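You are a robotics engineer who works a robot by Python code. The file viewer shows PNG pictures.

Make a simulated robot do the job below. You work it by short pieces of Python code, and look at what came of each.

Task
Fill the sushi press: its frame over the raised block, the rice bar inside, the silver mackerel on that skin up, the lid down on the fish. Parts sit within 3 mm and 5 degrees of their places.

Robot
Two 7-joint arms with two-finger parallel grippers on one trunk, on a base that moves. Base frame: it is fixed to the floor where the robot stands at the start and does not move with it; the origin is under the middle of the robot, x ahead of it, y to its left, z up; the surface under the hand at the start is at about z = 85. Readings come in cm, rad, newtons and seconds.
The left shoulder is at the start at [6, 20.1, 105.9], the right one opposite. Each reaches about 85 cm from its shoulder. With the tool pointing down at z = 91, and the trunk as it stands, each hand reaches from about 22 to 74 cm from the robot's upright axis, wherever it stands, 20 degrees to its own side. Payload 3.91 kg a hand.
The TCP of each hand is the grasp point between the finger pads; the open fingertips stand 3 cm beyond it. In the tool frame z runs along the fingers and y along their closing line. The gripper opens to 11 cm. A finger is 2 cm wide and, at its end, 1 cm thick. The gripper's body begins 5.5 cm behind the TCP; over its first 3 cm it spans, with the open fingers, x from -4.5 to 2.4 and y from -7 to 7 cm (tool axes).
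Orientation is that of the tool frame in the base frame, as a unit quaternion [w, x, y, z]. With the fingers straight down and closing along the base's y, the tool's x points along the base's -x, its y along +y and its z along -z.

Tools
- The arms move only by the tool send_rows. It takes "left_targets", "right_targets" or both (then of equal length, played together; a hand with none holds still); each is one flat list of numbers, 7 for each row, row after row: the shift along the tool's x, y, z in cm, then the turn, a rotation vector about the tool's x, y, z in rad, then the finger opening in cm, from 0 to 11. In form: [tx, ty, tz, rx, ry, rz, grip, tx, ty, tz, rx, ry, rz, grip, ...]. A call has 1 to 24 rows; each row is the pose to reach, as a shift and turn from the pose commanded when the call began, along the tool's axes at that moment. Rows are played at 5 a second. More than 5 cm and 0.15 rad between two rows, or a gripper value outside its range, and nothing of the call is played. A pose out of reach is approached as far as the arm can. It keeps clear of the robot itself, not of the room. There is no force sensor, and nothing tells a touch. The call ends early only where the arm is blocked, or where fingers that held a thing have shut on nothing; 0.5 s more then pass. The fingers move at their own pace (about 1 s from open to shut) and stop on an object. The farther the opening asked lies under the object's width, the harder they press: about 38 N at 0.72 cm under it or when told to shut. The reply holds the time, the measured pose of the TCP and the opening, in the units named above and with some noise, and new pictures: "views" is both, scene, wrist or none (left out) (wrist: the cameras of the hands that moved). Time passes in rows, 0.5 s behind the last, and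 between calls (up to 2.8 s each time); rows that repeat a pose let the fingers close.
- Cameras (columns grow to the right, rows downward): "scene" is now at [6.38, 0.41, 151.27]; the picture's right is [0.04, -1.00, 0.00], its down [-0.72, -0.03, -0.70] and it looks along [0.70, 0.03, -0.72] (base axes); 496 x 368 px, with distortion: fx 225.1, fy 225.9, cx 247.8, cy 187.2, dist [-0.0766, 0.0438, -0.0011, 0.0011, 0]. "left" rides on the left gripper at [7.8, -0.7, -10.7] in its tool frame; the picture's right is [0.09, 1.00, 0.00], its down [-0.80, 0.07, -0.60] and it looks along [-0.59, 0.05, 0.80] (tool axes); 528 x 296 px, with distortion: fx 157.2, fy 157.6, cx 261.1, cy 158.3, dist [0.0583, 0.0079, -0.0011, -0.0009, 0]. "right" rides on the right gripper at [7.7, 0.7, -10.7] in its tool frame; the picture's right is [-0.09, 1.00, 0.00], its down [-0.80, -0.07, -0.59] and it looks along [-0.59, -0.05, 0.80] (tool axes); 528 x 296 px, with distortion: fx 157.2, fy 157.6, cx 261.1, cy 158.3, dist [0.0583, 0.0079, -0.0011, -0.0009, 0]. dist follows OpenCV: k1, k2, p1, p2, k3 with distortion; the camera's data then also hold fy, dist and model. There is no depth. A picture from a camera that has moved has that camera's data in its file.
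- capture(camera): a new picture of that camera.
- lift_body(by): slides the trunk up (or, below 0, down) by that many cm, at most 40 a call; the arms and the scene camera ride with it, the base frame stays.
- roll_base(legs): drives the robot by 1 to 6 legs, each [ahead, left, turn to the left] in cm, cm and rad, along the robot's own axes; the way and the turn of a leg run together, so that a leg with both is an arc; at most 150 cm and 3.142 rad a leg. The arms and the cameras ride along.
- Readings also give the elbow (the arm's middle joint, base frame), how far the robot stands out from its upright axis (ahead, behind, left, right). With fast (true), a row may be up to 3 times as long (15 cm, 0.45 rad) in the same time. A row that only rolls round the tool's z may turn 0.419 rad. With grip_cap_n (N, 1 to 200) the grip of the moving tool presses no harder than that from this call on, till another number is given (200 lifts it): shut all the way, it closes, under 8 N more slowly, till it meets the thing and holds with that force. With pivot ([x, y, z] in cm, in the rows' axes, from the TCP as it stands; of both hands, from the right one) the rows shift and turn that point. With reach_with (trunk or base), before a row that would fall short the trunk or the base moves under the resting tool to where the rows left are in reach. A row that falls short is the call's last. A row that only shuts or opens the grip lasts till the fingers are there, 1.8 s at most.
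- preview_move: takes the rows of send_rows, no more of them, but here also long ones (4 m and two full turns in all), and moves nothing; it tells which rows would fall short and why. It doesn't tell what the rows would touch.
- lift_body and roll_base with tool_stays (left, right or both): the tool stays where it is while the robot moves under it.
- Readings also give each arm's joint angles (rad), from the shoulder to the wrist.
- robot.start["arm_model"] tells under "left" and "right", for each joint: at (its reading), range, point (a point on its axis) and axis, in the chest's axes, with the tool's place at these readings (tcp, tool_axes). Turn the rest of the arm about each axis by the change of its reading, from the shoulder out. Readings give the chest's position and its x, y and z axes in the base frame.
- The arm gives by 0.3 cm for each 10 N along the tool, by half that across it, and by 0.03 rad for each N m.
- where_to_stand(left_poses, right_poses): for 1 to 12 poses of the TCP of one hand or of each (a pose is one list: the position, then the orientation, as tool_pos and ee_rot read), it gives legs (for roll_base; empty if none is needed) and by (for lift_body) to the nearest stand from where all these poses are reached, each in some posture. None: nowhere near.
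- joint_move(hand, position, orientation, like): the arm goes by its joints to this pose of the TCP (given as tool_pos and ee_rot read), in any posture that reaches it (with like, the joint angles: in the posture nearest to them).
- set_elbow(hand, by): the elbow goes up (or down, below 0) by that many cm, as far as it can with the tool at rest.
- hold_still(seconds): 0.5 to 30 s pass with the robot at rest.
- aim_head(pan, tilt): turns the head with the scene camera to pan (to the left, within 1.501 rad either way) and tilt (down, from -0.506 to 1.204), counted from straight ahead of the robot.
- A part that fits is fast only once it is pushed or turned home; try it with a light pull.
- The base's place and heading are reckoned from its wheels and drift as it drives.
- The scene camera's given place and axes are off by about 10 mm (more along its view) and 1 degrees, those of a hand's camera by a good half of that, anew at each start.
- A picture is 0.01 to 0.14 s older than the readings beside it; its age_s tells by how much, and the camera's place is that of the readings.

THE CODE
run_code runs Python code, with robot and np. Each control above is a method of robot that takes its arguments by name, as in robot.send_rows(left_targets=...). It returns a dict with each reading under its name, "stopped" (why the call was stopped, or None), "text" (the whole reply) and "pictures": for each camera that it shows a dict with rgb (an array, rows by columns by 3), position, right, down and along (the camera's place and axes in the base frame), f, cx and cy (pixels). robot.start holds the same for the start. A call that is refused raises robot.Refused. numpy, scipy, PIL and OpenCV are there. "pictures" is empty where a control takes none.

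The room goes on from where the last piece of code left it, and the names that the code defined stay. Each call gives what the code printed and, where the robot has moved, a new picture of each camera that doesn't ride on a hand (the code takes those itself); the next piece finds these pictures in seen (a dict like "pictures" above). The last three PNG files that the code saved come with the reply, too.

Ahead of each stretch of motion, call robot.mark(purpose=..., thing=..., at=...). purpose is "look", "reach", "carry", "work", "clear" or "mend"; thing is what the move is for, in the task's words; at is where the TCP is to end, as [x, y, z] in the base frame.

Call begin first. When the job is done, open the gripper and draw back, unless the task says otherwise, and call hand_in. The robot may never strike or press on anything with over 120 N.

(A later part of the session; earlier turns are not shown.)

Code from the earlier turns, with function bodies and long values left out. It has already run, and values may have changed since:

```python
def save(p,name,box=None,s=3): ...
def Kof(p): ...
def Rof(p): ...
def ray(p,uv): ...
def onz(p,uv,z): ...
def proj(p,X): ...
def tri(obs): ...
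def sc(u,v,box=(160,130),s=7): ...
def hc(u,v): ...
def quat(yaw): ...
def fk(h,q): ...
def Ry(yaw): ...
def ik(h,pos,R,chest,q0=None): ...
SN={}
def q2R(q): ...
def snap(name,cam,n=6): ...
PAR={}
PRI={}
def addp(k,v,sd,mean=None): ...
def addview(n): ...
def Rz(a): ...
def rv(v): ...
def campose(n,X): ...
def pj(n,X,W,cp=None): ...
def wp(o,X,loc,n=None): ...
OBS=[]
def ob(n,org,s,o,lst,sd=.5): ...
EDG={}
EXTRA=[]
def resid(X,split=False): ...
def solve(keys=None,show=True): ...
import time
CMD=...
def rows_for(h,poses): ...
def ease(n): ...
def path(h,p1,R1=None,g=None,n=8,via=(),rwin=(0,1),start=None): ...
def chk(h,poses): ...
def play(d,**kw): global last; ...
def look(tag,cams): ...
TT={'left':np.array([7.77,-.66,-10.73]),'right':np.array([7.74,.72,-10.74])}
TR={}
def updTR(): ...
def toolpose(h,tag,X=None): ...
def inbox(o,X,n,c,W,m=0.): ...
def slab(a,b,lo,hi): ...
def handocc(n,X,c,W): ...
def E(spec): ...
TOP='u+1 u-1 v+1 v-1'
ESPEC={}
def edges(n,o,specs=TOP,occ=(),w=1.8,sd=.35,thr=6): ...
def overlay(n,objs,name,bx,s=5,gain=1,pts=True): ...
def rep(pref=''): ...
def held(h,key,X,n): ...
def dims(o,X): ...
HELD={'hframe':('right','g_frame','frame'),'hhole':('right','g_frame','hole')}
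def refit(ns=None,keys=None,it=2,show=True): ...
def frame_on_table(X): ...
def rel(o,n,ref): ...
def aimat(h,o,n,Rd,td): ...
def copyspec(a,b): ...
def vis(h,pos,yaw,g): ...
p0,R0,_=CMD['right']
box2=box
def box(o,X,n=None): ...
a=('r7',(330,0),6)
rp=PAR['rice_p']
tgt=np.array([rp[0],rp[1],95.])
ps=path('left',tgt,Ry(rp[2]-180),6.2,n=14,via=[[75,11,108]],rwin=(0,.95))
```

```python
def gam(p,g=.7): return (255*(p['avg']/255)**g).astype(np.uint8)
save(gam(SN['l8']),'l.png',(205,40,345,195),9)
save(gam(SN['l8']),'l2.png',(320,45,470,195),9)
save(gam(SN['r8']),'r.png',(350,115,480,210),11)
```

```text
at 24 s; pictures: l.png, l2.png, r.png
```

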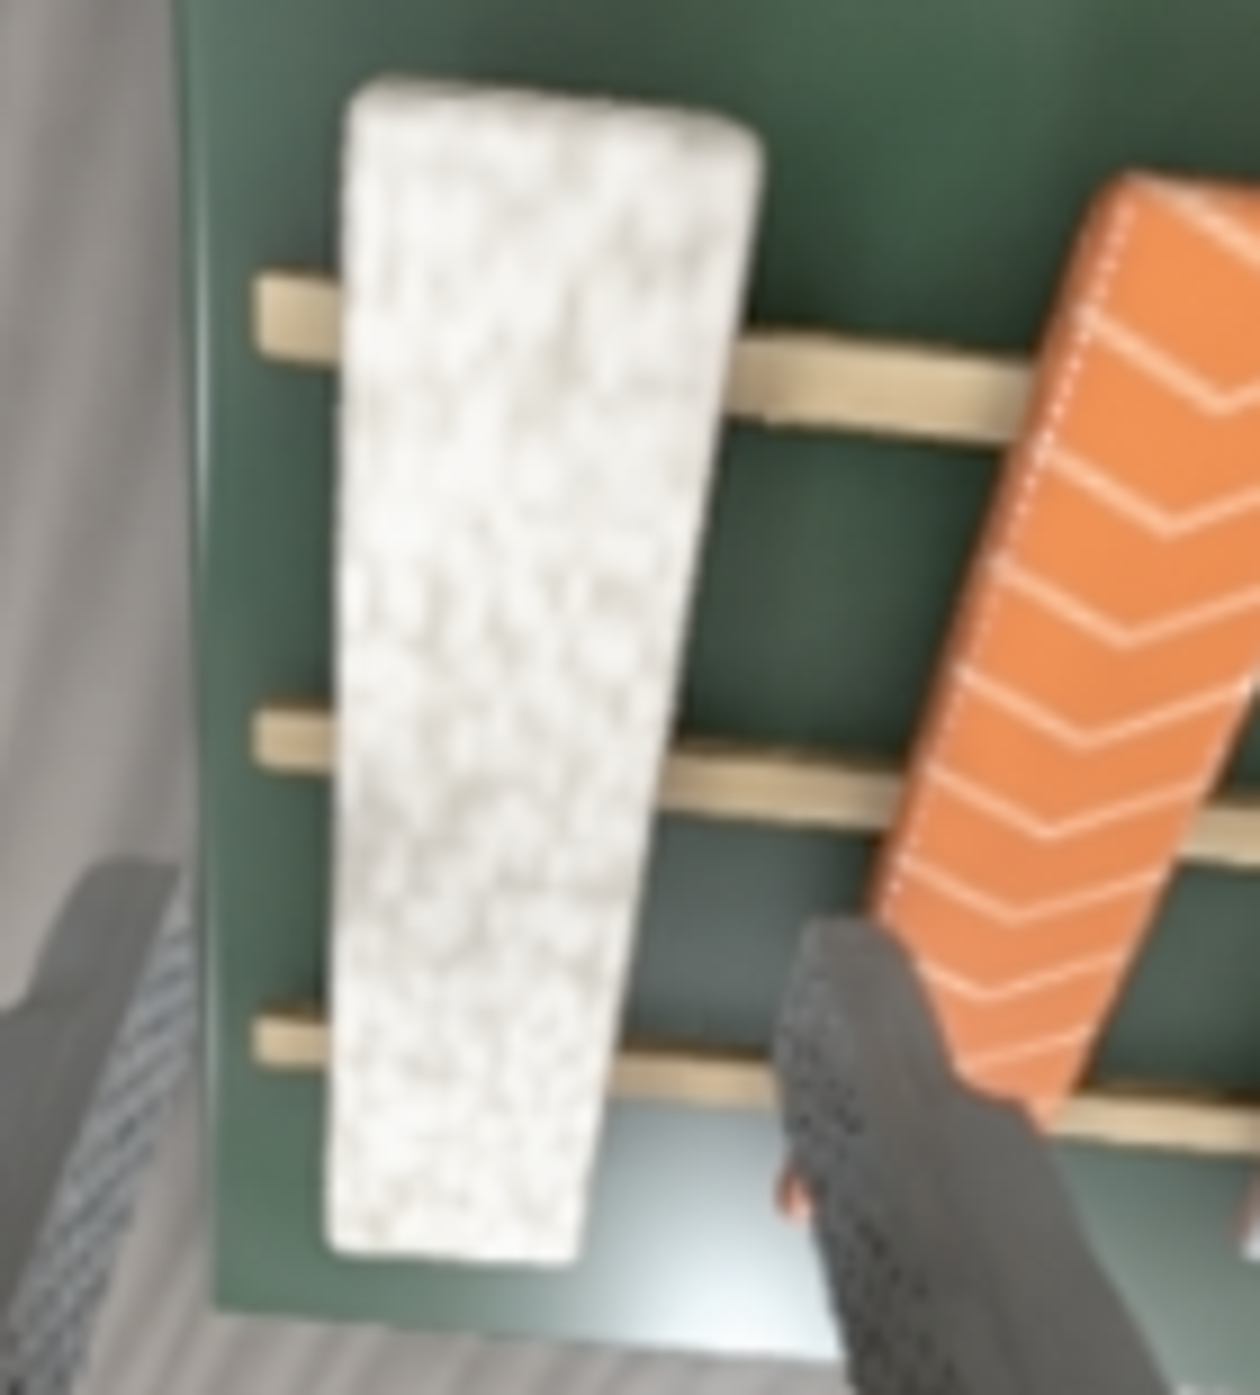

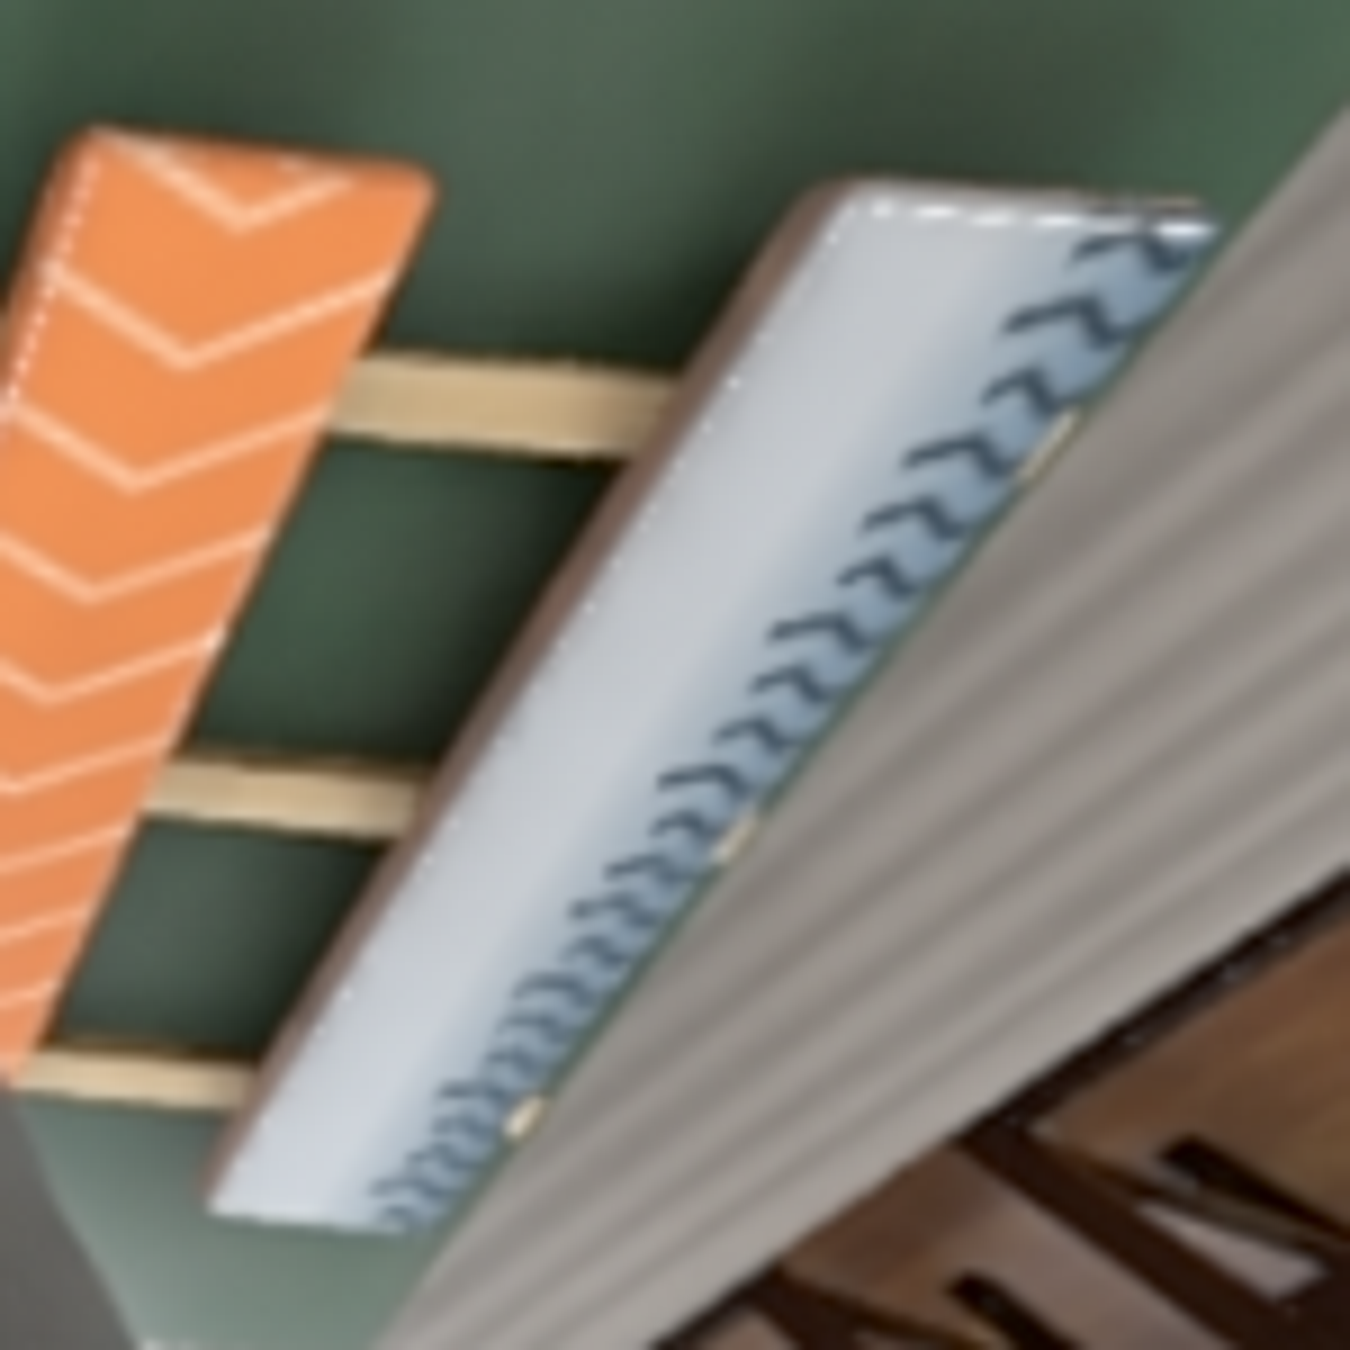

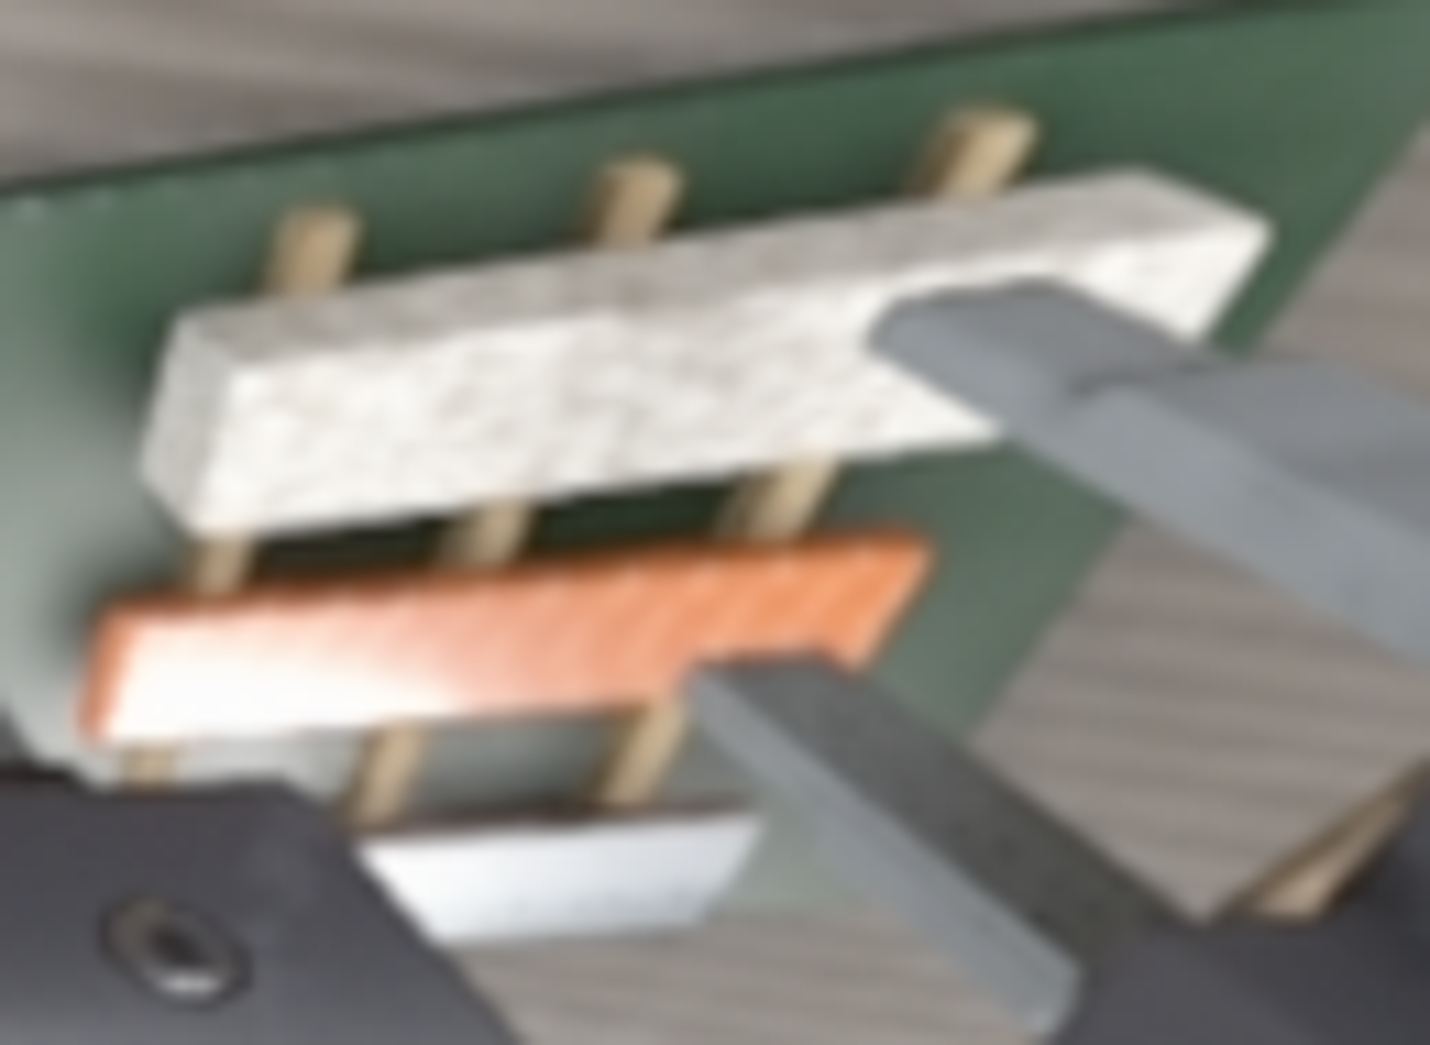

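```python
ALIAS={}
def alias(n,m):
    ALIAS['v_'+n]='v_'+m;PAR.pop('v_'+n,None)
for n in('l0','l2','l4','l5','l6','l7'): alias(n,'l1')
alias('r0','r1');alias('r8','r7')
def V(X,n): return X[ALIAS.get('v_'+n,'v_'+n)]
def addview(n): addp('v_'+n,[0]*6,[.04]*3+[.001]*3 if n[0]=='s' else [.11]*3+[.002]*3)
for k in list(PAR):
    if k.startswith('v_'): v=PAR[k];addview(k[2:]);PAR[k]=v
def campose(n,X):
    p=SN[n]
    if 'R0' not in p: p['R0']=Rof(p)
    R=p['R0'];t=p['position'];v=V(X,n)
    t=t+v[:3];R=rv(v[3:])@R
    e=X['cam_'+p['cam']];t=t+R@e[:3];R=R@rv(e[3:])
    if n in('s0','l0','r0'):
        s=X['stand0'];Q=Rz(s[2]);t=Q@t+[s[0],s[1],0];R=Q@R
    return R,t
def toolpose(h,tag,X=None):
    p=SN[h[0]+tag]
    if 'R0' not in p: p['R0']=Rof(p)
    R=p['R0'];t=p['position']
    if X is not None: v=V(X,h[0]+tag);t=t+v[:3];R=rv(v[3:])@R
    Rt=R@TR[h].T;return Rt,t-Rt@TT[h]
addp('rail',[5,.9,21.5,0],[1,.3,2,.1])
box3=box
def box(o,X,n=None):
    if o.startswith('rail'):
        p=X['mat_p'];a=X['rail'];R=Rz(np.radians(p[2]));h=X['mat_d'][2]
        return R,np.array([p[0],p[1],X['zt'][0]+h])+R[:,0]*(a[0]*(int(o[4])-1)+a[3]),np.array([a[1],a[2],X['zr'][0]-h])
    return box3(o,X,n)
a=('l8',(205,40),9)
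ob(*a,'rice',[(1,1,1,348,80),(1,-1,1,768,122),(-1,-1,1,578,1267),(-1,1,1,326,1253)],1)
ob(*a,'tipleft',[(1,-1,1,186,868),(1,1,1,811,919),(-1,1,1,772,1060)],.6)
ob(*a,'rail2',[(1,1,1,254,275),(-1,1,1,254,354)],.6);ob(*a,'rail1',[(1,1,1,252,710),(-1,1,1,252,767)],.6);ob(*a,'rail0',[(1,1,1,252,1018),(-1,1,1,252,1062)],.6)
ob(*a,'mat',[(-1,1,1,216,1311)],1)
a=('l8',(320,45),9)
ob(*a,'mack',[(1,1,0,812,172),(-1,1,1,207,1214),(-1,-1,1,420,1236),(1,-1,1,1232,212)],1)
ob(*a,'sal',[(1,1,0,68,122),(1,-1,1,447,165)],1)
a=('r8',(350,115),11)
ob(*a,'tipleft',[(-1,1,1,692,662),(1,1,1,826,650),(-1,-1,1,866,350)],.7)
ob(*a,'rail2',[(1,1,1,1042,115),(-1,1,1,982,120)],.8);ob(*a,'rail1',[(1,1,1,686,166),(-1,1,1,628,172)],.8);ob(*a,'rail0',[(1,1,1,362,213),(-1,1,1,305,220)],.8)
ob(*a,'sal',[(-1,1,0,100,603),(-1,-1,0,75,733),(-1,-1,1,98,748),(1,1,1,936,543)],.8)
ob(*a,'mack',[(1,1,1,765,815),(1,-1,1,698,920)],.8)
solve(show=False)
edges('l8','rice','u+0 u-1 v+1 v-1');edges('l8','sal','u+0 v+0 v-1');edges('l8','mack','u+0 u-1 v+0 v-1',w=1.5)
edges('l8','rail2','u+1:.18:.3 u-1:.18:.3 u+1:.6:.7 u-1:.6:.7',occ=('rice','sal','mack'))
for r_ in('rail0','rail1'): edges('l8',r_,'u-1:.25:.38 u-1:.6:.73',occ=('rice','sal','mack'))
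edges('r7','sal','u-0 v+0 v-1 u+1');edges('r7','mack','v-1:.6:1 u+1');edges('s7','sal','u+1 u-1 v-1 v+0');edges('l7','sal','u+1 u-1 v-1 v+0');edges('s7','mack','u-1')
for p in SN.values(): p.setdefault('raw',p['avg'])
import copy
P0=copy.deepcopy(PAR)
for gm in(1,2.2):
    for p in SN.values(): p['avg']=(255*(p['raw']/255)**gm).astype(np.float32)*(1 if gm==1 else 1.6)
    t0=time.time();refit(show=('cam_l','zt','zr','block','frame_d','sframe','rice','fish','mack','rail','tip','mat_d','board_d'));print(time.time()-t0,toolpose('left','8',PAR)[1],PAR['v_l8'],PAR['v_l1'])
for p in SN.values(): p['avg']=p['raw']
rep('8')
overlay('l8',['rice','sal','mack','rail0','rail1','rail2'],'l.png',(200,30,470,200),5)
```

```text
cost 465.94373946609323 2514
cam_left [ 0.123 -0.737  0.646  0.007  0.001 -0.004] +- [0.023 0.064 0.09  0.002 0.002 0.002]
zt [85.075] +- [0.122]
board_d [21.799  9.861  1.913] +- [0.052 0.025 0.04 ]
block_d [14.772  4.053  1.214] +- [0.041 0.015 0.028]
frame_d [16.678  5.946  5.177  0.89 ] +- [0.041 0.015 0.022 0.003]
mat_d [23.676 22.814  0.892] +- [0.111 0.137 0.107]
zr [1.92] +- [0.061]
rice_p [ 77.04    9.98  104.544] +- [0.059 0.056 0.127]
rice_d [14.537  3.854  2.018] +- [0.042 0.018 0.03 ]
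mack_p [ 91.679  13.611 102.833] +- [0.094 0.074 0.213]
fish_d [14.352  3.505  0.671] +- [0.05  0.035 0.041]
tip [0.933 2.969 0.101] +- [0.017 0.096 0.034]
sframe_p [57.986  0.305 88.422] +- [0.042 0.041 0.108]
rail [ 4.983  0.805 21.078 -0.037] +- [0.019 0.015 0.193 0.039]
21.75140643119812 [77.129 10.019 95.205] [ 0.027  0.008 -0.092  0.001  0.001 -0.001] [-0.016 -0.14   0.026  0.001 -0.001  0.   ]
cost 432.09926928161036 2490
cam_left [ 0.126 -0.737  0.635  0.007  0.    -0.004] +- [0.023 0.064 0.09  0.002 0.002 0.002]
zt [85.09] +- [0.123]
board_d [21.78   9.826  1.891] +- [0.052 0.025 0.04 ]
block_d [14.734  4.007  1.236] +- [0.041 0.015 0.029]
frame_d [16.687  5.928  5.168  0.862] +- [0.041 0.015 0.024 0.003]
mat_d [23.716 22.83   0.884] +- [0.111 0.137 0.107]
zr [2.016] +- [0.063]
rice_p [ 77.014   9.931 104.604] +- [0.059 0.056 0.128]
rice_d [14.464  3.789  1.925] +- [0.042 0.018 0.031]
mack_p [ 91.731  13.574 103.549] +- [0.096 0.075 0.244]
fish_d [14.286  3.409  0.543] +- [0.053 0.034 0.045]
tip [0.935 2.969 0.105] +- [0.017 0.096 0.034]
sframe_p [57.988  0.311 88.403] +- [0.042 0.041 0.108]
rail [ 4.967  0.732 21.163 -0.003] +- [0.019 0.014 0.193 0.039]
21.607540130615234 [77.098  9.991 95.237] [-0.012 -0.02  -0.063  0.001  0.001 -0.   ] [ 0.013 -0.089  0.013  0.001 -0.001 -0.   ]
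('l8', 'rice', 'pt') 8 rms 0.97 | ('l8', 'tipleft', 'pt') 6 rms 0.55 | ('l8', 'rail2', 'pt') 4 rms 0.80 | ('l8', 'rail1', 'pt') 4 rms 0.36 | ('l8', 'rail0', 'pt') 4 rms 0.40 | ('l8', 'mat', 'pt') 2 rms 0.81 | ('l8', 'mack', 'pt') 8 rms 1.27 | ('l8', 'sal', 'pt') 4 rms 1.83 | ('r8', 'tipleft', 'pt') 6 rms 1.24 | ('r8', 'rail2', 'pt') 4 rms 2.38 | ('r8', 'rail1', 'pt') 4 rms 2.29 | ('r8', 'rail0', 'pt') 4 rms 2.14 | ('r8', 'sal', 'pt') 8 rms 1.61 | ('r8', 'mack', 'pt') 4 rms 1.38 | ('l8', 'rice', 'e') 44 rms 0.84 | ('l8', 'sal', 'e') 25 rms 0.88 | ('l8', 'mack', 'e') 21 rms 1.44 | ('l8', 'rail2', 'e') 18 rms 0.30 | ('l8', 'rail0', 'e') 4 rms 0.36 | ('l8', 'rail1', 'e') 10 rms 0.39 |
at 24 s; pictures: l.png
```

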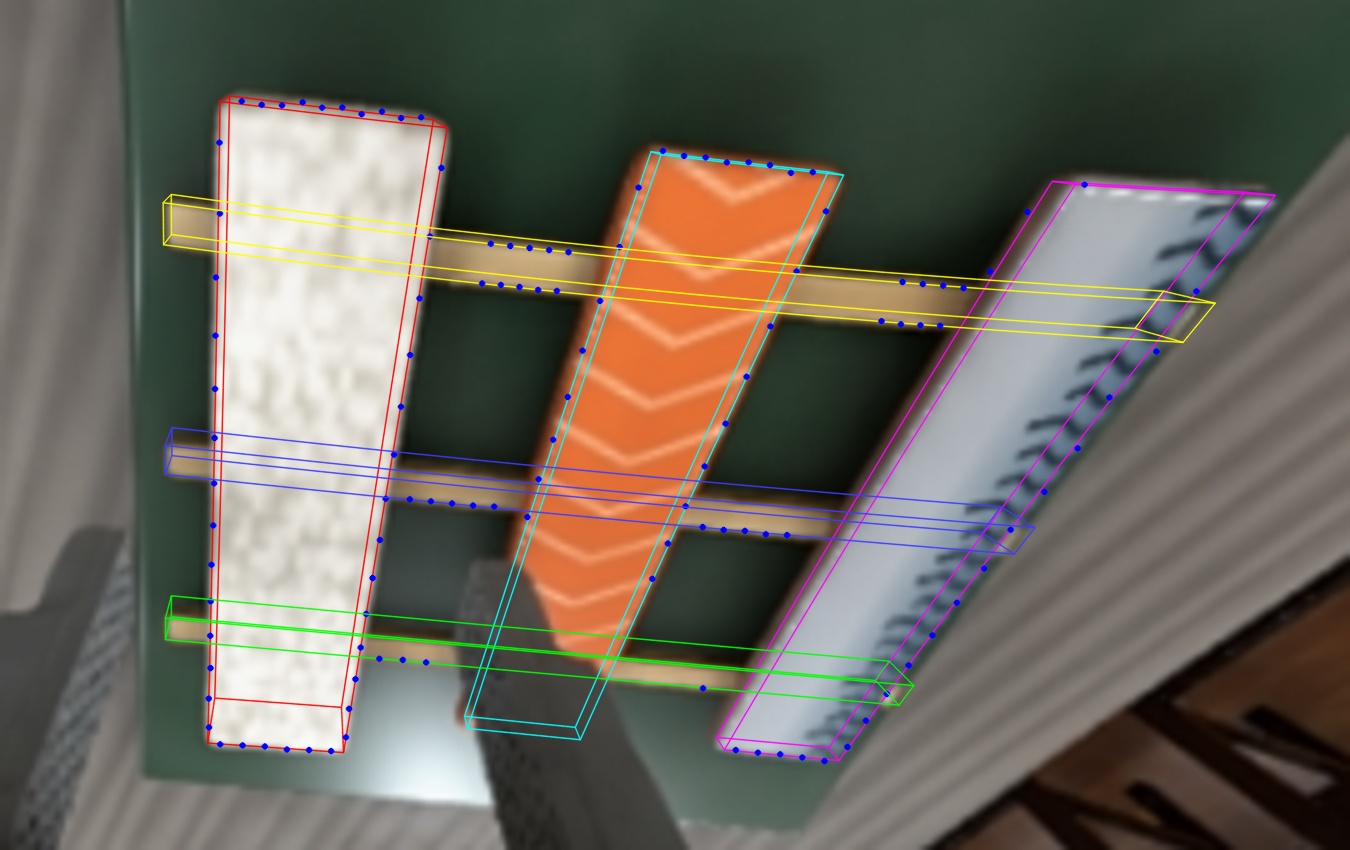

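```python
tgt=np.array([77.05,10.0,91.05]);Rg=rv([0,0.0005,-.001])@Ry(104.57-180)
ps=path('left',tgt,Rg,5.2,n=4);ps.append((tgt,Rg,0.))
robot.mark(purpose='reach',thing='rice bar',at=tgt.tolist())
play({'left':ps},grip_cap_n=8)
look('9',['scene','left','right']);alias('r9','r7')
print(toolpose('left','9'))
overlay('l9',['rice'],'l.png',(160,0,500,220),4);overlay('r9',['rice',('tipleft',TOP)],'r.png',(350,115,480,210),10)
```

```text
left cmd [77.05 10.   91.05] err [-0.03 -0.08  0.2 ] rot err [-4.4  0.4  0.5] gap 3.8 q [-0.11, 0.834, 0.201, 1.475, -0.576, 1.016, -0.712]
stopped None t 26.3 chest [24.24, -0.07, 105.99] base [23.82, 0.01, -0.002]
(array([[-0.249,  0.969, -0.   ],
       [ 0.969,  0.249, -0.005],
       [-0.005, -0.001, -1.   ]]), array([76.91 , 10.013, 91.187]))
at 26 s; pictures: scene, l.png, r.png
```

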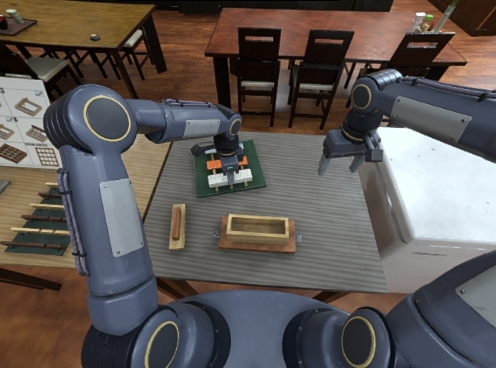

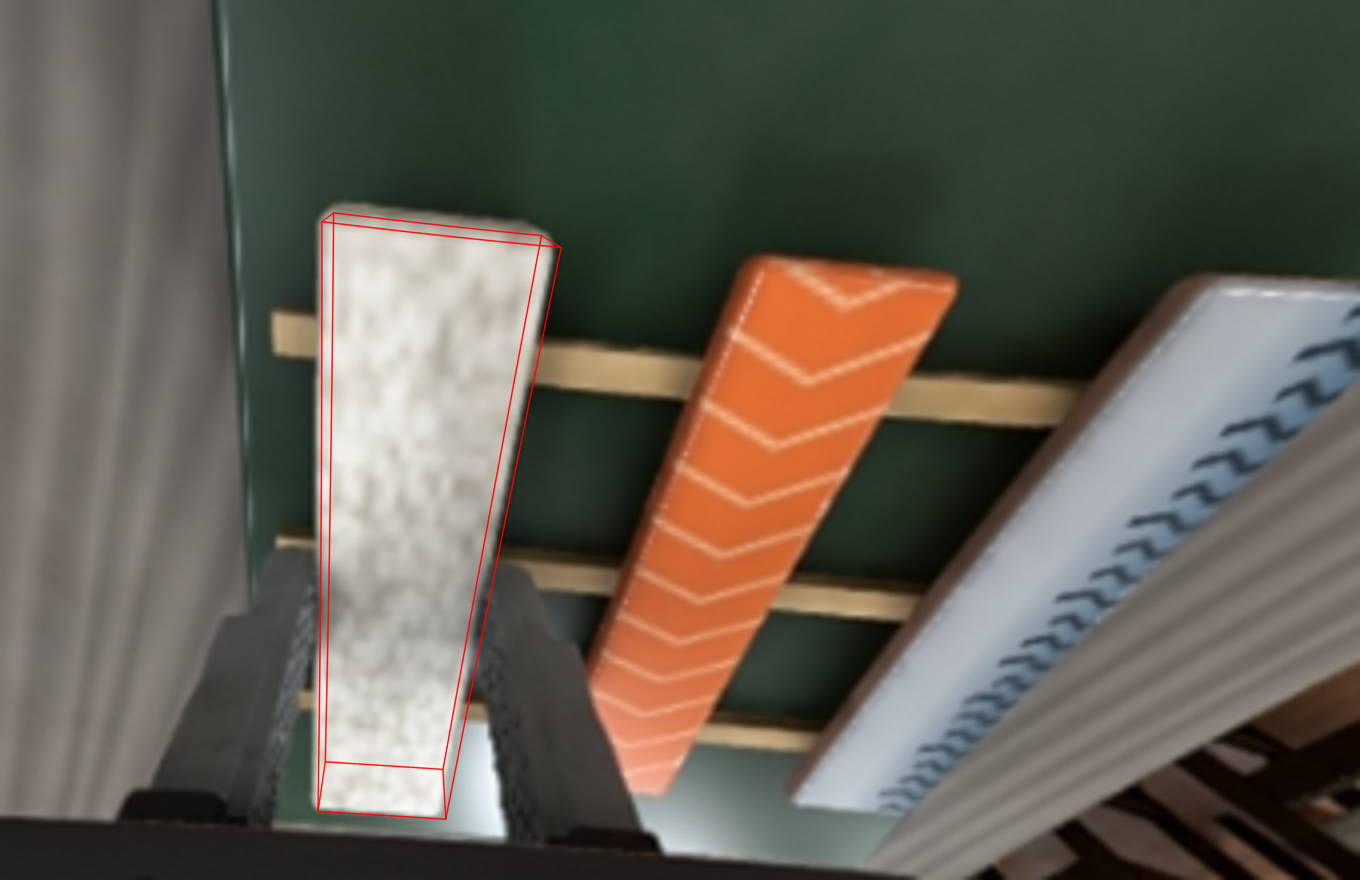

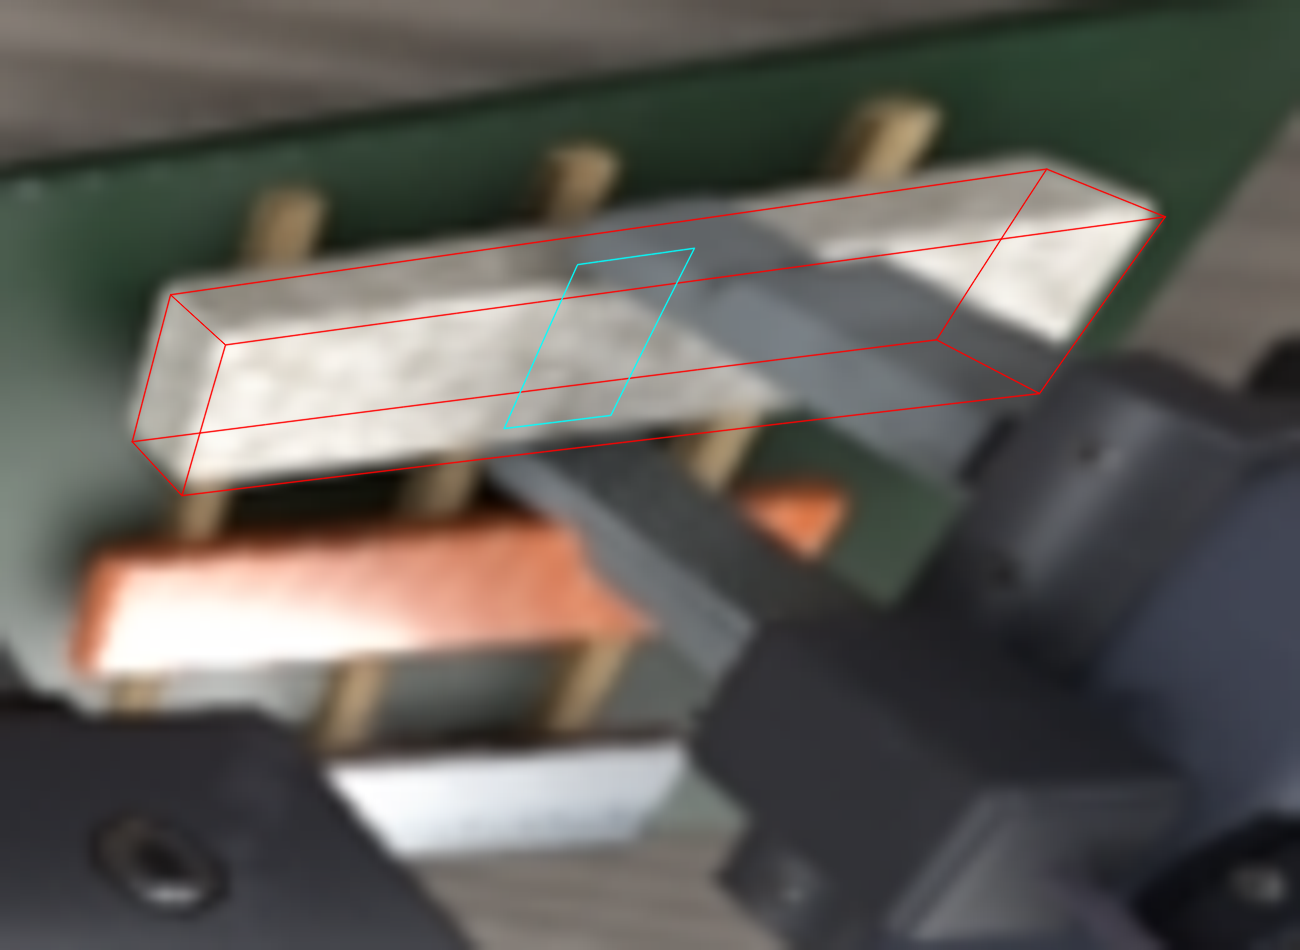

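```python
tgt=np.array([58.05,0.32,96.95])
ps=path('left',tgt,Ry(88.41-180),0,n=13,via=[[77.05,10,99.5],[59,0.8,101.5]],rwin=(.1,.9))
print(chk('left',ps),[p[0].round(1).tolist() for p in ps]);print(robot.preview_move(left_targets=rows_for('left',ps))['text'])
robot.mark(purpose='carry',thing='rice bar',at=[58.05,0.32,95.15])
play({'left':ps})
look('10',['scene','left','right']);alias('r10','r7')
print(toolpose('left','10'))
overlay('l10',[('sframe',TOP),('shole',TOP),('board',TOP)],'l.png',(140,0,380,220),5);overlay('r10',[('shole',TOP)],'r.png',(330,0,528,100),6);save(SN['s10'],'s.png',(200,180,320,280),10)
```

```text
(np.float64(3.22065038728892), 0.03575432811932557) [[77.0, 10.0, 92.0], [76.6, 9.8, 93.3], [75.7, 9.3, 94.8], [74.1, 8.5, 96.2], [71.9, 7.4, 97.5], [69.3, 6.1, 98.5], [66.5, 4.6, 99.1], [63.8, 3.2, 99.3], [61.5, 2.1, 99.2], [59.8, 1.2, 98.7], [58.8, 0.7, 98.1], [58.2, 0.4, 97.4], [58.0, 0.3, 97.0]]
every row is in reach
left cmd [58.05  0.32 96.95] err [ 0.1  -0.11  0.18] rot err [-5.7  0.1  2.3] gap 3.79 q [-0.4, 0.553, 0.353, 1.969, -0.545, 0.963, -0.485]
stopped None t 29.3 chest [24.2, -0.09, 105.99] base [23.82, 0.01, -0.002]
(array([[ 0.027,  1.   ,  0.002],
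       [ 1.   , -0.027, -0.004],
       [-0.004,  0.002, -1.   ]]), array([57.984,  0.309, 97.134]))
at 29 s; pictures: scene, l.png, r.png, s.png
```

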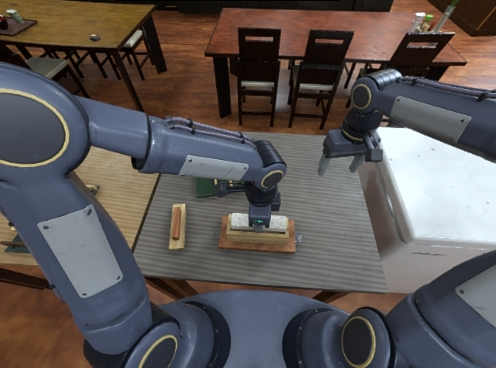

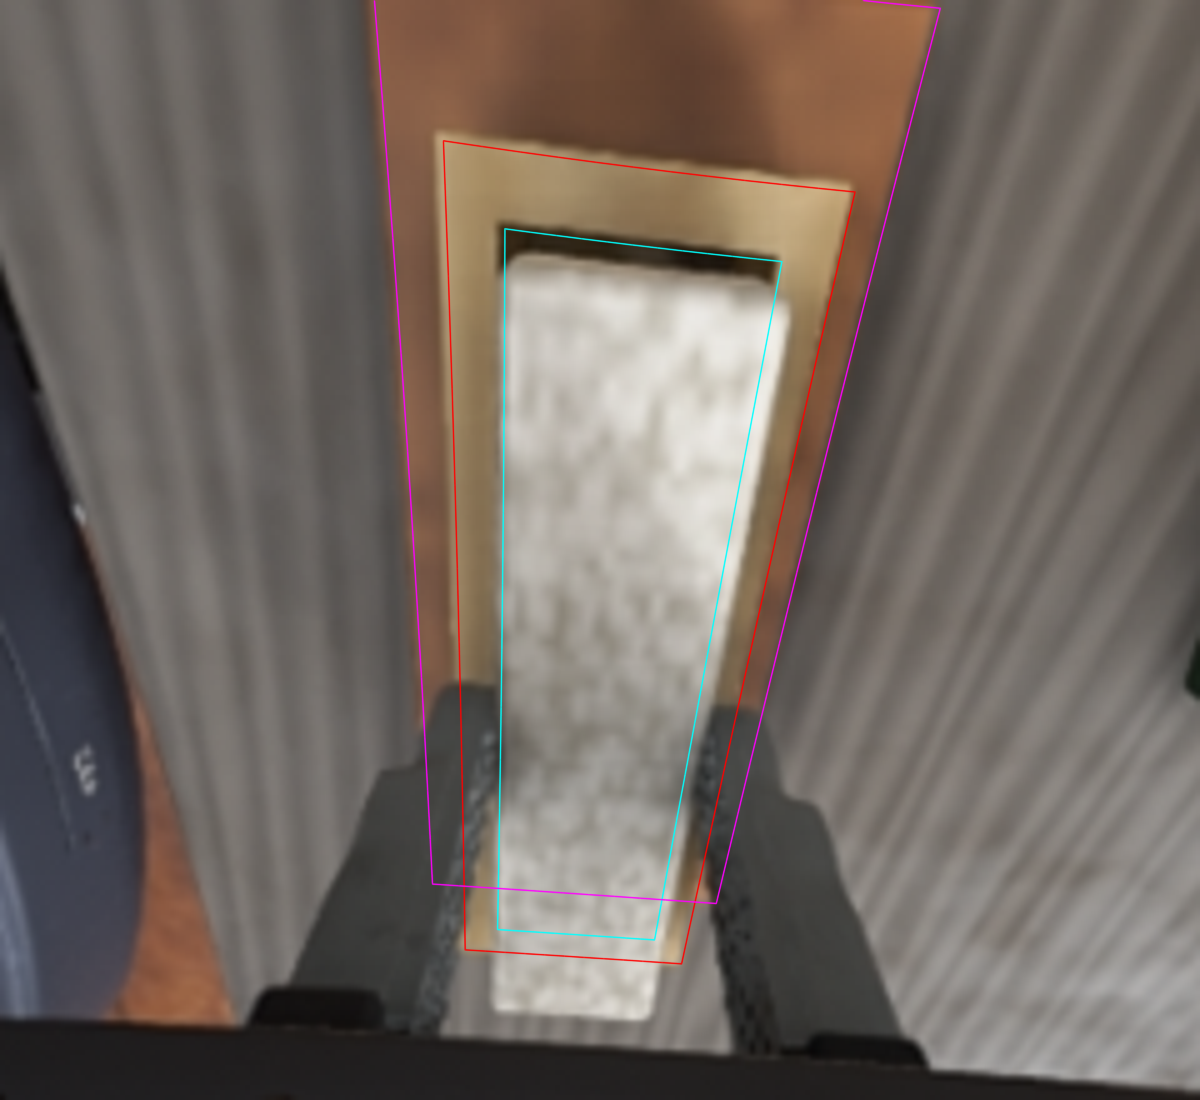

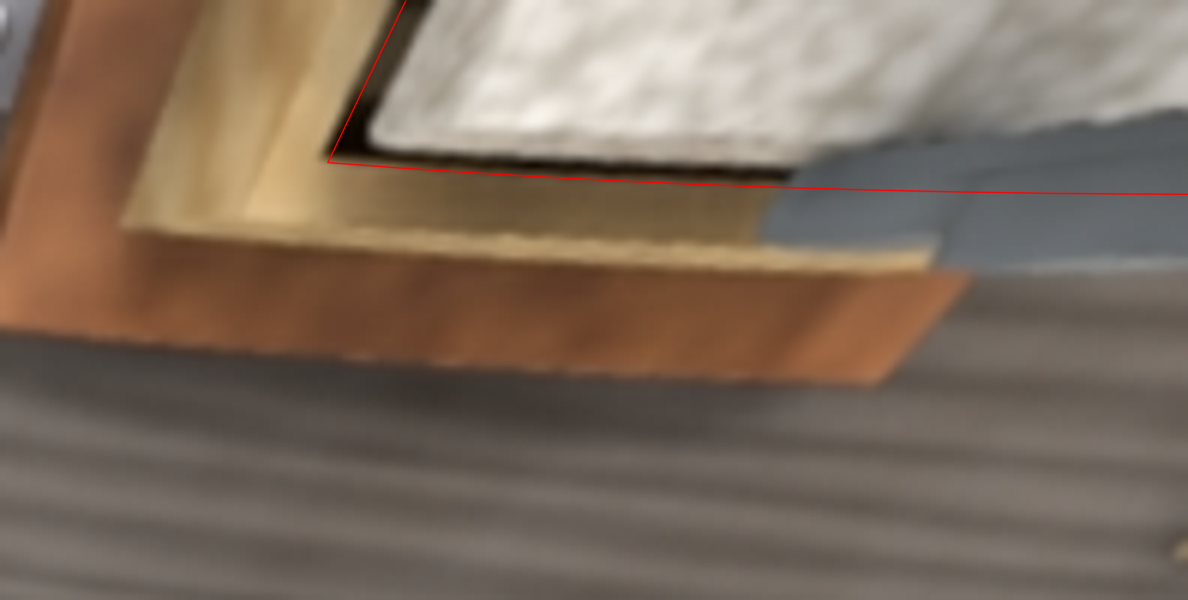

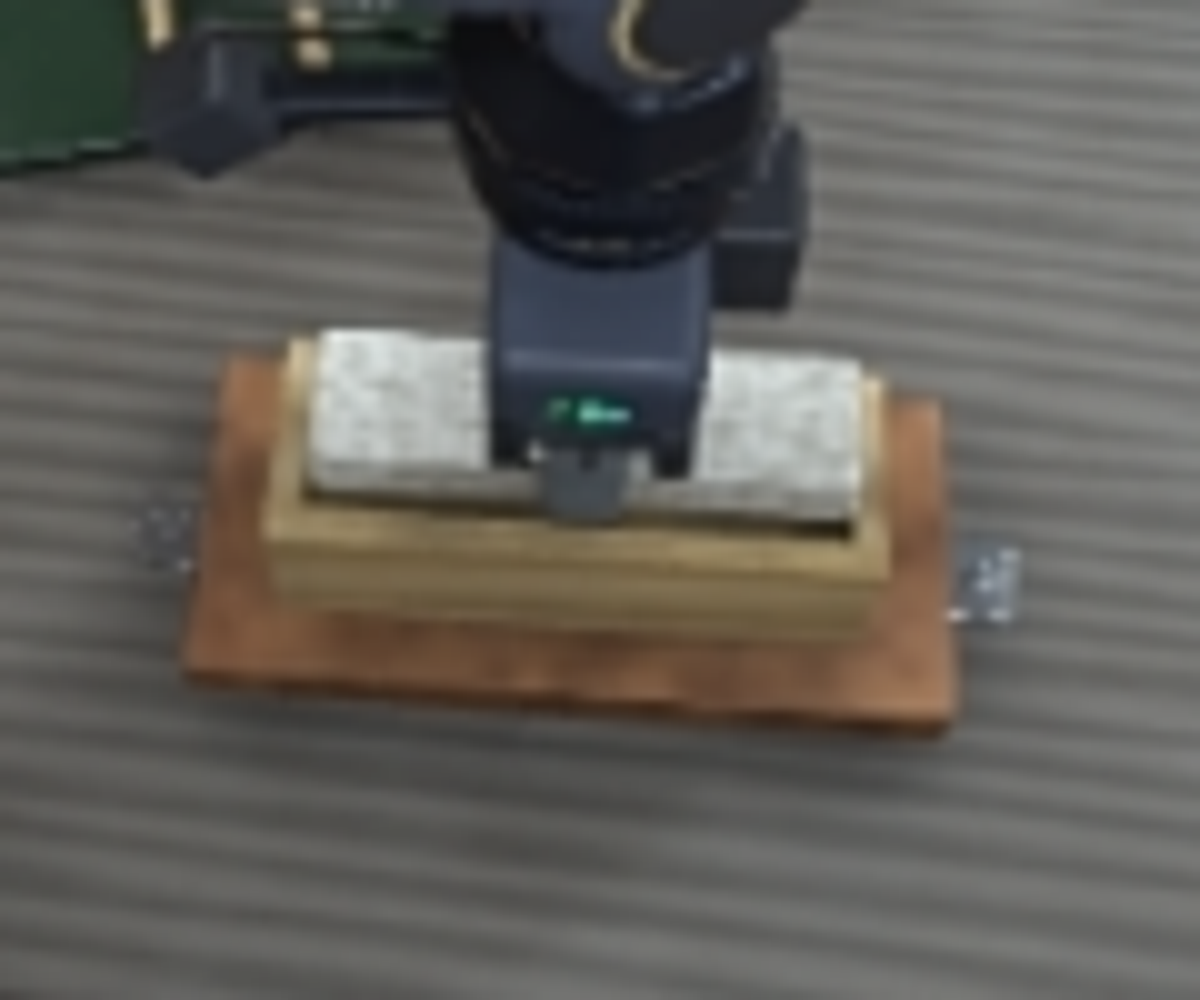

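```python
HELD['hrice']=('left','g_rice','rice');addp('g_rice',[0,0,-4.2,0,0,0],[1,.06,1,.01,.03,.01])
for n in('r9','r10'): ALIAS.pop('v_'+n);addview(n)
a=('l10',(140,0),5)
ob(*a,'sframe',[(1,1,1,436,131),(1,-1,1,853,184)]);ob(*a,'shole',[(1,1,1,498,222),(1,-1,1,778,257)])
ob(*a,'hrice',[(1,-1,1,492,1012),(1,1,1,651,1022)],1)
ob('l9',(160,0),4,'hrice',[(-1,-1,0,330,203),(1,-1,1,310,808),(1,1,1,438,817)],1)
solve(['g_rice','v_l10','v_l9'],show=False)
for n in('l9','l10'): edges(n,'hrice','u-0 u+1 v+1 v-1',w=2.2)
edges('l10','sframe','u+1 v+1:.55:1 v-1:.55:1');edges('l10','shole','u+1');edges('l10','board','v+1:.5:1 v-1:.5:1',thr=4)
edges('l9','sal','u+0 u-1 v+0 v-1',w=2.5);edges('l9','mack','u+0 u-1 v+0 v-1',w=2.5)
edges('l9','rail2','u+1:.18:.3 u-1:.18:.3 u+1:.6:.7 u-1:.6:.7',occ=('rice','sal','mack'),w=2.5)
for r_ in('rail0','rail1'): edges('l9',r_,'u-1:.25:.38 u-1:.6:.73',occ=('rice','sal','mack'),w=2.5)
edges('r9','hrice','u+0 v-0:.6:1 v+1:.55:1 u-1');edges('r9','sal','u-0 v+0:0:.6 v-1:0:.6');edges('r9','shole','u-1 v-1');edges('r9','board','v-1')
edges('r10','hrice','u+0 v+0:.6:1',w=2.5);edges('r10','shole','u-1 v-1:0:.45');edges('r10','board','v-1');edges('r10','sal','u-0 v+0 v-1 u+1')
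edges('s10','hrice','u+1 u-1 v+1:0:.28 v+1:.8:1');edges('s10','board','u+1 u-1 v+1')
refit(show=('cam_l','zt','zr','block','frame_d','sframe','rice','fish','mack','rail','tip','board_d','g_rice'));rep('10');rep('9')
rel('hrice','l10','sframe');print(toolpose('left','10',PAR)[1],toolpose('left','9',PAR)[1],wp('sframe',PAR,[0,0,1]))
overlay('l10',['hrice',('sframe',TOP),('shole',TOP)],'l.png',(200,0,340,220),6)
```

```text
cost 614.8698919594527 2960
cam_left [ 0.099 -0.737  0.639  0.006  0.002 -0.005] +- [0.021 0.063 0.089 0.002 0.002 0.001]
zt [85.027] +- [0.118]
board_d [21.843  9.873  1.928] +- [0.046 0.021 0.039]
block_d [14.803  4.061  1.209] +- [0.038 0.015 0.028]
frame_d [16.716  5.961  5.206  0.892] +- [0.036 0.014 0.021 0.003]
zr [2.048] +- [0.057]
rice_p [ 77.041   9.969 104.681] +- [0.049 0.048 0.119]
rice_d [14.552  3.852  1.927] +- [0.036 0.016 0.027]
mack_p [ 92.11   13.538 102.779] +- [0.08  0.065 0.164]
fish_d [14.513  3.585  0.263] +- [0.045 0.027 0.028]
tip [0.933 2.968 0.109] +- [0.017 0.095 0.033]
sframe_p [57.961  0.308 88.384] +- [0.037 0.036 0.093]
rail [ 4.961  0.787 21.14   0.049] +- [0.016 0.009 0.193 0.039]
g_rice [ 0.005 -0.028 -4.408  0.004 -0.028 -0.006] +- [0.027 0.019 0.107 0.008 0.006 0.002]
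('l10', 'sframe', 'pt') 4 rms 0.51 | ('l10', 'shole', 'pt') 4 rms 0.61 | ('l10', 'hrice', 'pt') 4 rms 0.85 | ('l10', 'hrice', 'e') 28 rms 1.34 | ('l10', 'sframe', 'e') 42 rms 0.67 | ('l10', 'shole', 'e') 13 rms 0.57 | ('l10', 'board', 'e') 27 rms 0.59 | ('r10', 'hrice', 'e') 18 rms 0.48 | ('r10', 'shole', 'e') 8 rms 0.72 | ('r10', 'board', 'e') 14 rms 0.59 | ('r10', 'sal', 'e') 16 rms 0.88 | ('s10', 'hrice', 'e') 4 rms 0.59 | ('s10', 'board', 'e') 28 rms 1.01 | 
('l9', 'hrice', 'pt') 6 rms 0.65 | ('l9', 'hrice', 'e') 27 rms 0.96 | ('l9', 'sal', 'e') 31 rms 1.88 | ('l9', 'mack', 'e') 42 rms 1.52 | ('l9', 'rail2', 'e') 23 rms 1.39 | ('l9', 'rail0', 'e') 5 rms 0.41 | ('l9', 'rail1', 'e') 6 rms 0.55 | ('r9', 'hrice', 'e') 18 rms 0.50 | ('r9', 'sal', 'e') 8 rms 0.51 | ('r9', 'shole', 'e') 18 rms 0.32 | ('r9', 'board', 'e') 14 rms 0.57 | 
hrice - sframe d [ 0.076 -0.097  5.794] rot mrad [-33.811  -4.252  -4.211]
[58.062  0.239 97.158] [76.956  9.967 91.239] [[57.961  0.308 92.162]]
at 29 s; pictures: l.png
```

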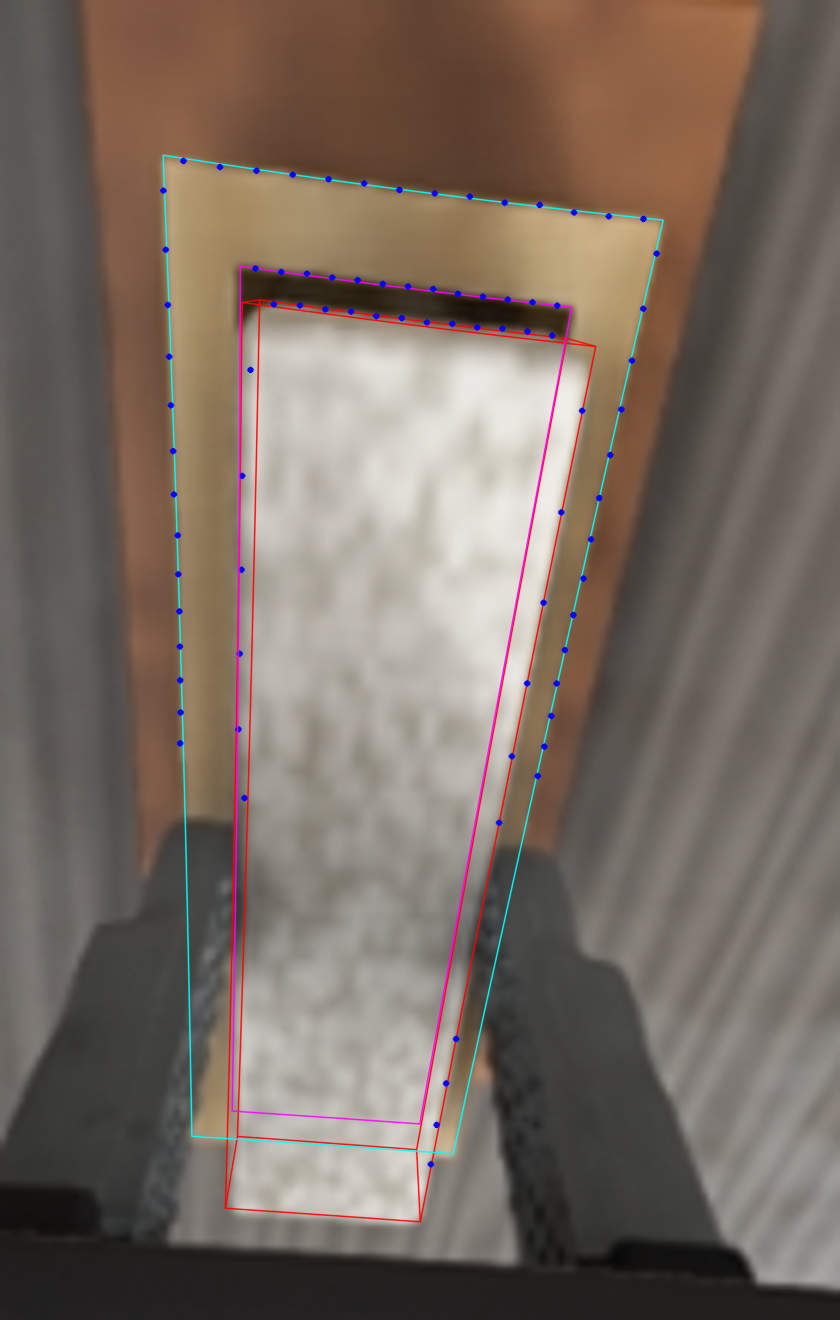

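```python
addp('rad',[.25,.15],[.06,.05]);RAD={'rice':0,'hrice':0,'srice':0,'sal':1,'mack':1,'hmack':1,'smack':1}
def wp(o,X,loc,n=None):
    R,t,d=box(o,X,n);loc=np.array(loc,float).reshape(-1,3);Pl=loc*d*[.5,.5,1]
    if n is not None and o in RAD:
        r=X['rad'][RAD[o]];s=loc*[1,1,2]-[0,0,1];ex=np.abs(s)>.9999;m=ex.sum(1)==2
        if m.any():
            c=(campose(n,X)[1]-t)@R;out=np.sign(s[m])*ex[m];Pi=Pl[m]-r*out;nn=np.cross((~ex[m]).astype(float),Pi-c);nn/=np.linalg.norm(nn,axis=1)[:,None]
            dt=(nn*out).sum(1);nn*=np.sign(dt)[:,None]
            Pl[m]=Pi+r*np.where((np.abs(dt)>.6)[:,None],nn,out*.707)
    return Pl@R.T+t
def rice_on_rail(X):
    R,t,d=box('hrice',X,'l9');return np.r_[(t[2]-X['zt'][0]-X['zr'][0])/.03,R[2,0]/.002,R[2,1]/.006]
EXTRA.append(rice_on_rail)
OBS[:]=[(n,o,l,u,max(s,1.5) if o in RAD else s) for n,o,l,u,s in OBS]
PRI['fish_d']=(np.array([14.4,3.6,.8]),np.array([1,.5,.3]));PAR['fish_d']=np.array([14.4,3.55,.8]);PAR['mack_p']=np.array([91.7,13.6,103.]);PAR['zr']=np.array([1.85])
sv={k:ESPEC.pop(k) for k in list(ESPEC) if k[1] in('sal','mack')}
for k in sv: EDG.pop(k,None)
refit(it=1,show=False)
save(gam(SN['l9']),'l.png',(290,50,528,215),6)
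print(PAR['g_rice'],PAR['rice_d'],PAR['zr']+PAR['zt'],PAR['rad'],PAR['fish_d'])
rel('hrice','l10','sframe');print(toolpose('left','10',PAR)[1],toolpose('left','9',PAR)[1],wp('sframe',PAR,[0,0,1]));rep('10')
```

```text
[-0.023 -0.026 -4.568  0.003  0.002 -0.004] [14.472  3.818  2.355] [86.786] [0.271 0.15 ] [14.418  3.604  0.65 ]
hrice - sframe d [ 0.08  -0.043  5.668] rot mrad [-3.667 -4.481 -1.653]
[58.065  0.266 97.147] [77.015 10.034 91.292] [[57.968  0.309 92.114]]
('l10', 'sframe', 'pt') 4 rms 0.52 | ('l10', 'shole', 'pt') 4 rms 0.63 | ('l10', 'hrice', 'pt') 4 rms 0.32 | ('l10', 'hrice', 'e') 28 rms 1.52 | ('l10', 'sframe', 'e') 42 rms 0.66 | ('l10', 'shole', 'e') 13 rms 0.62 | ('l10', 'board', 'e') 27 rms 0.56 | ('r10', 'hrice', 'e') 19 rms 0.35 | ('r10', 'shole', 'e') 8 rms 0.56 | ('r10', 'board', 'e') 14 rms 0.57 | ('s10', 'hrice', 'e') 4 rms 0.56 | ('s10', 'board', 'e') 28 rms 1.02 |
at 29 s; pictures: l.png
```

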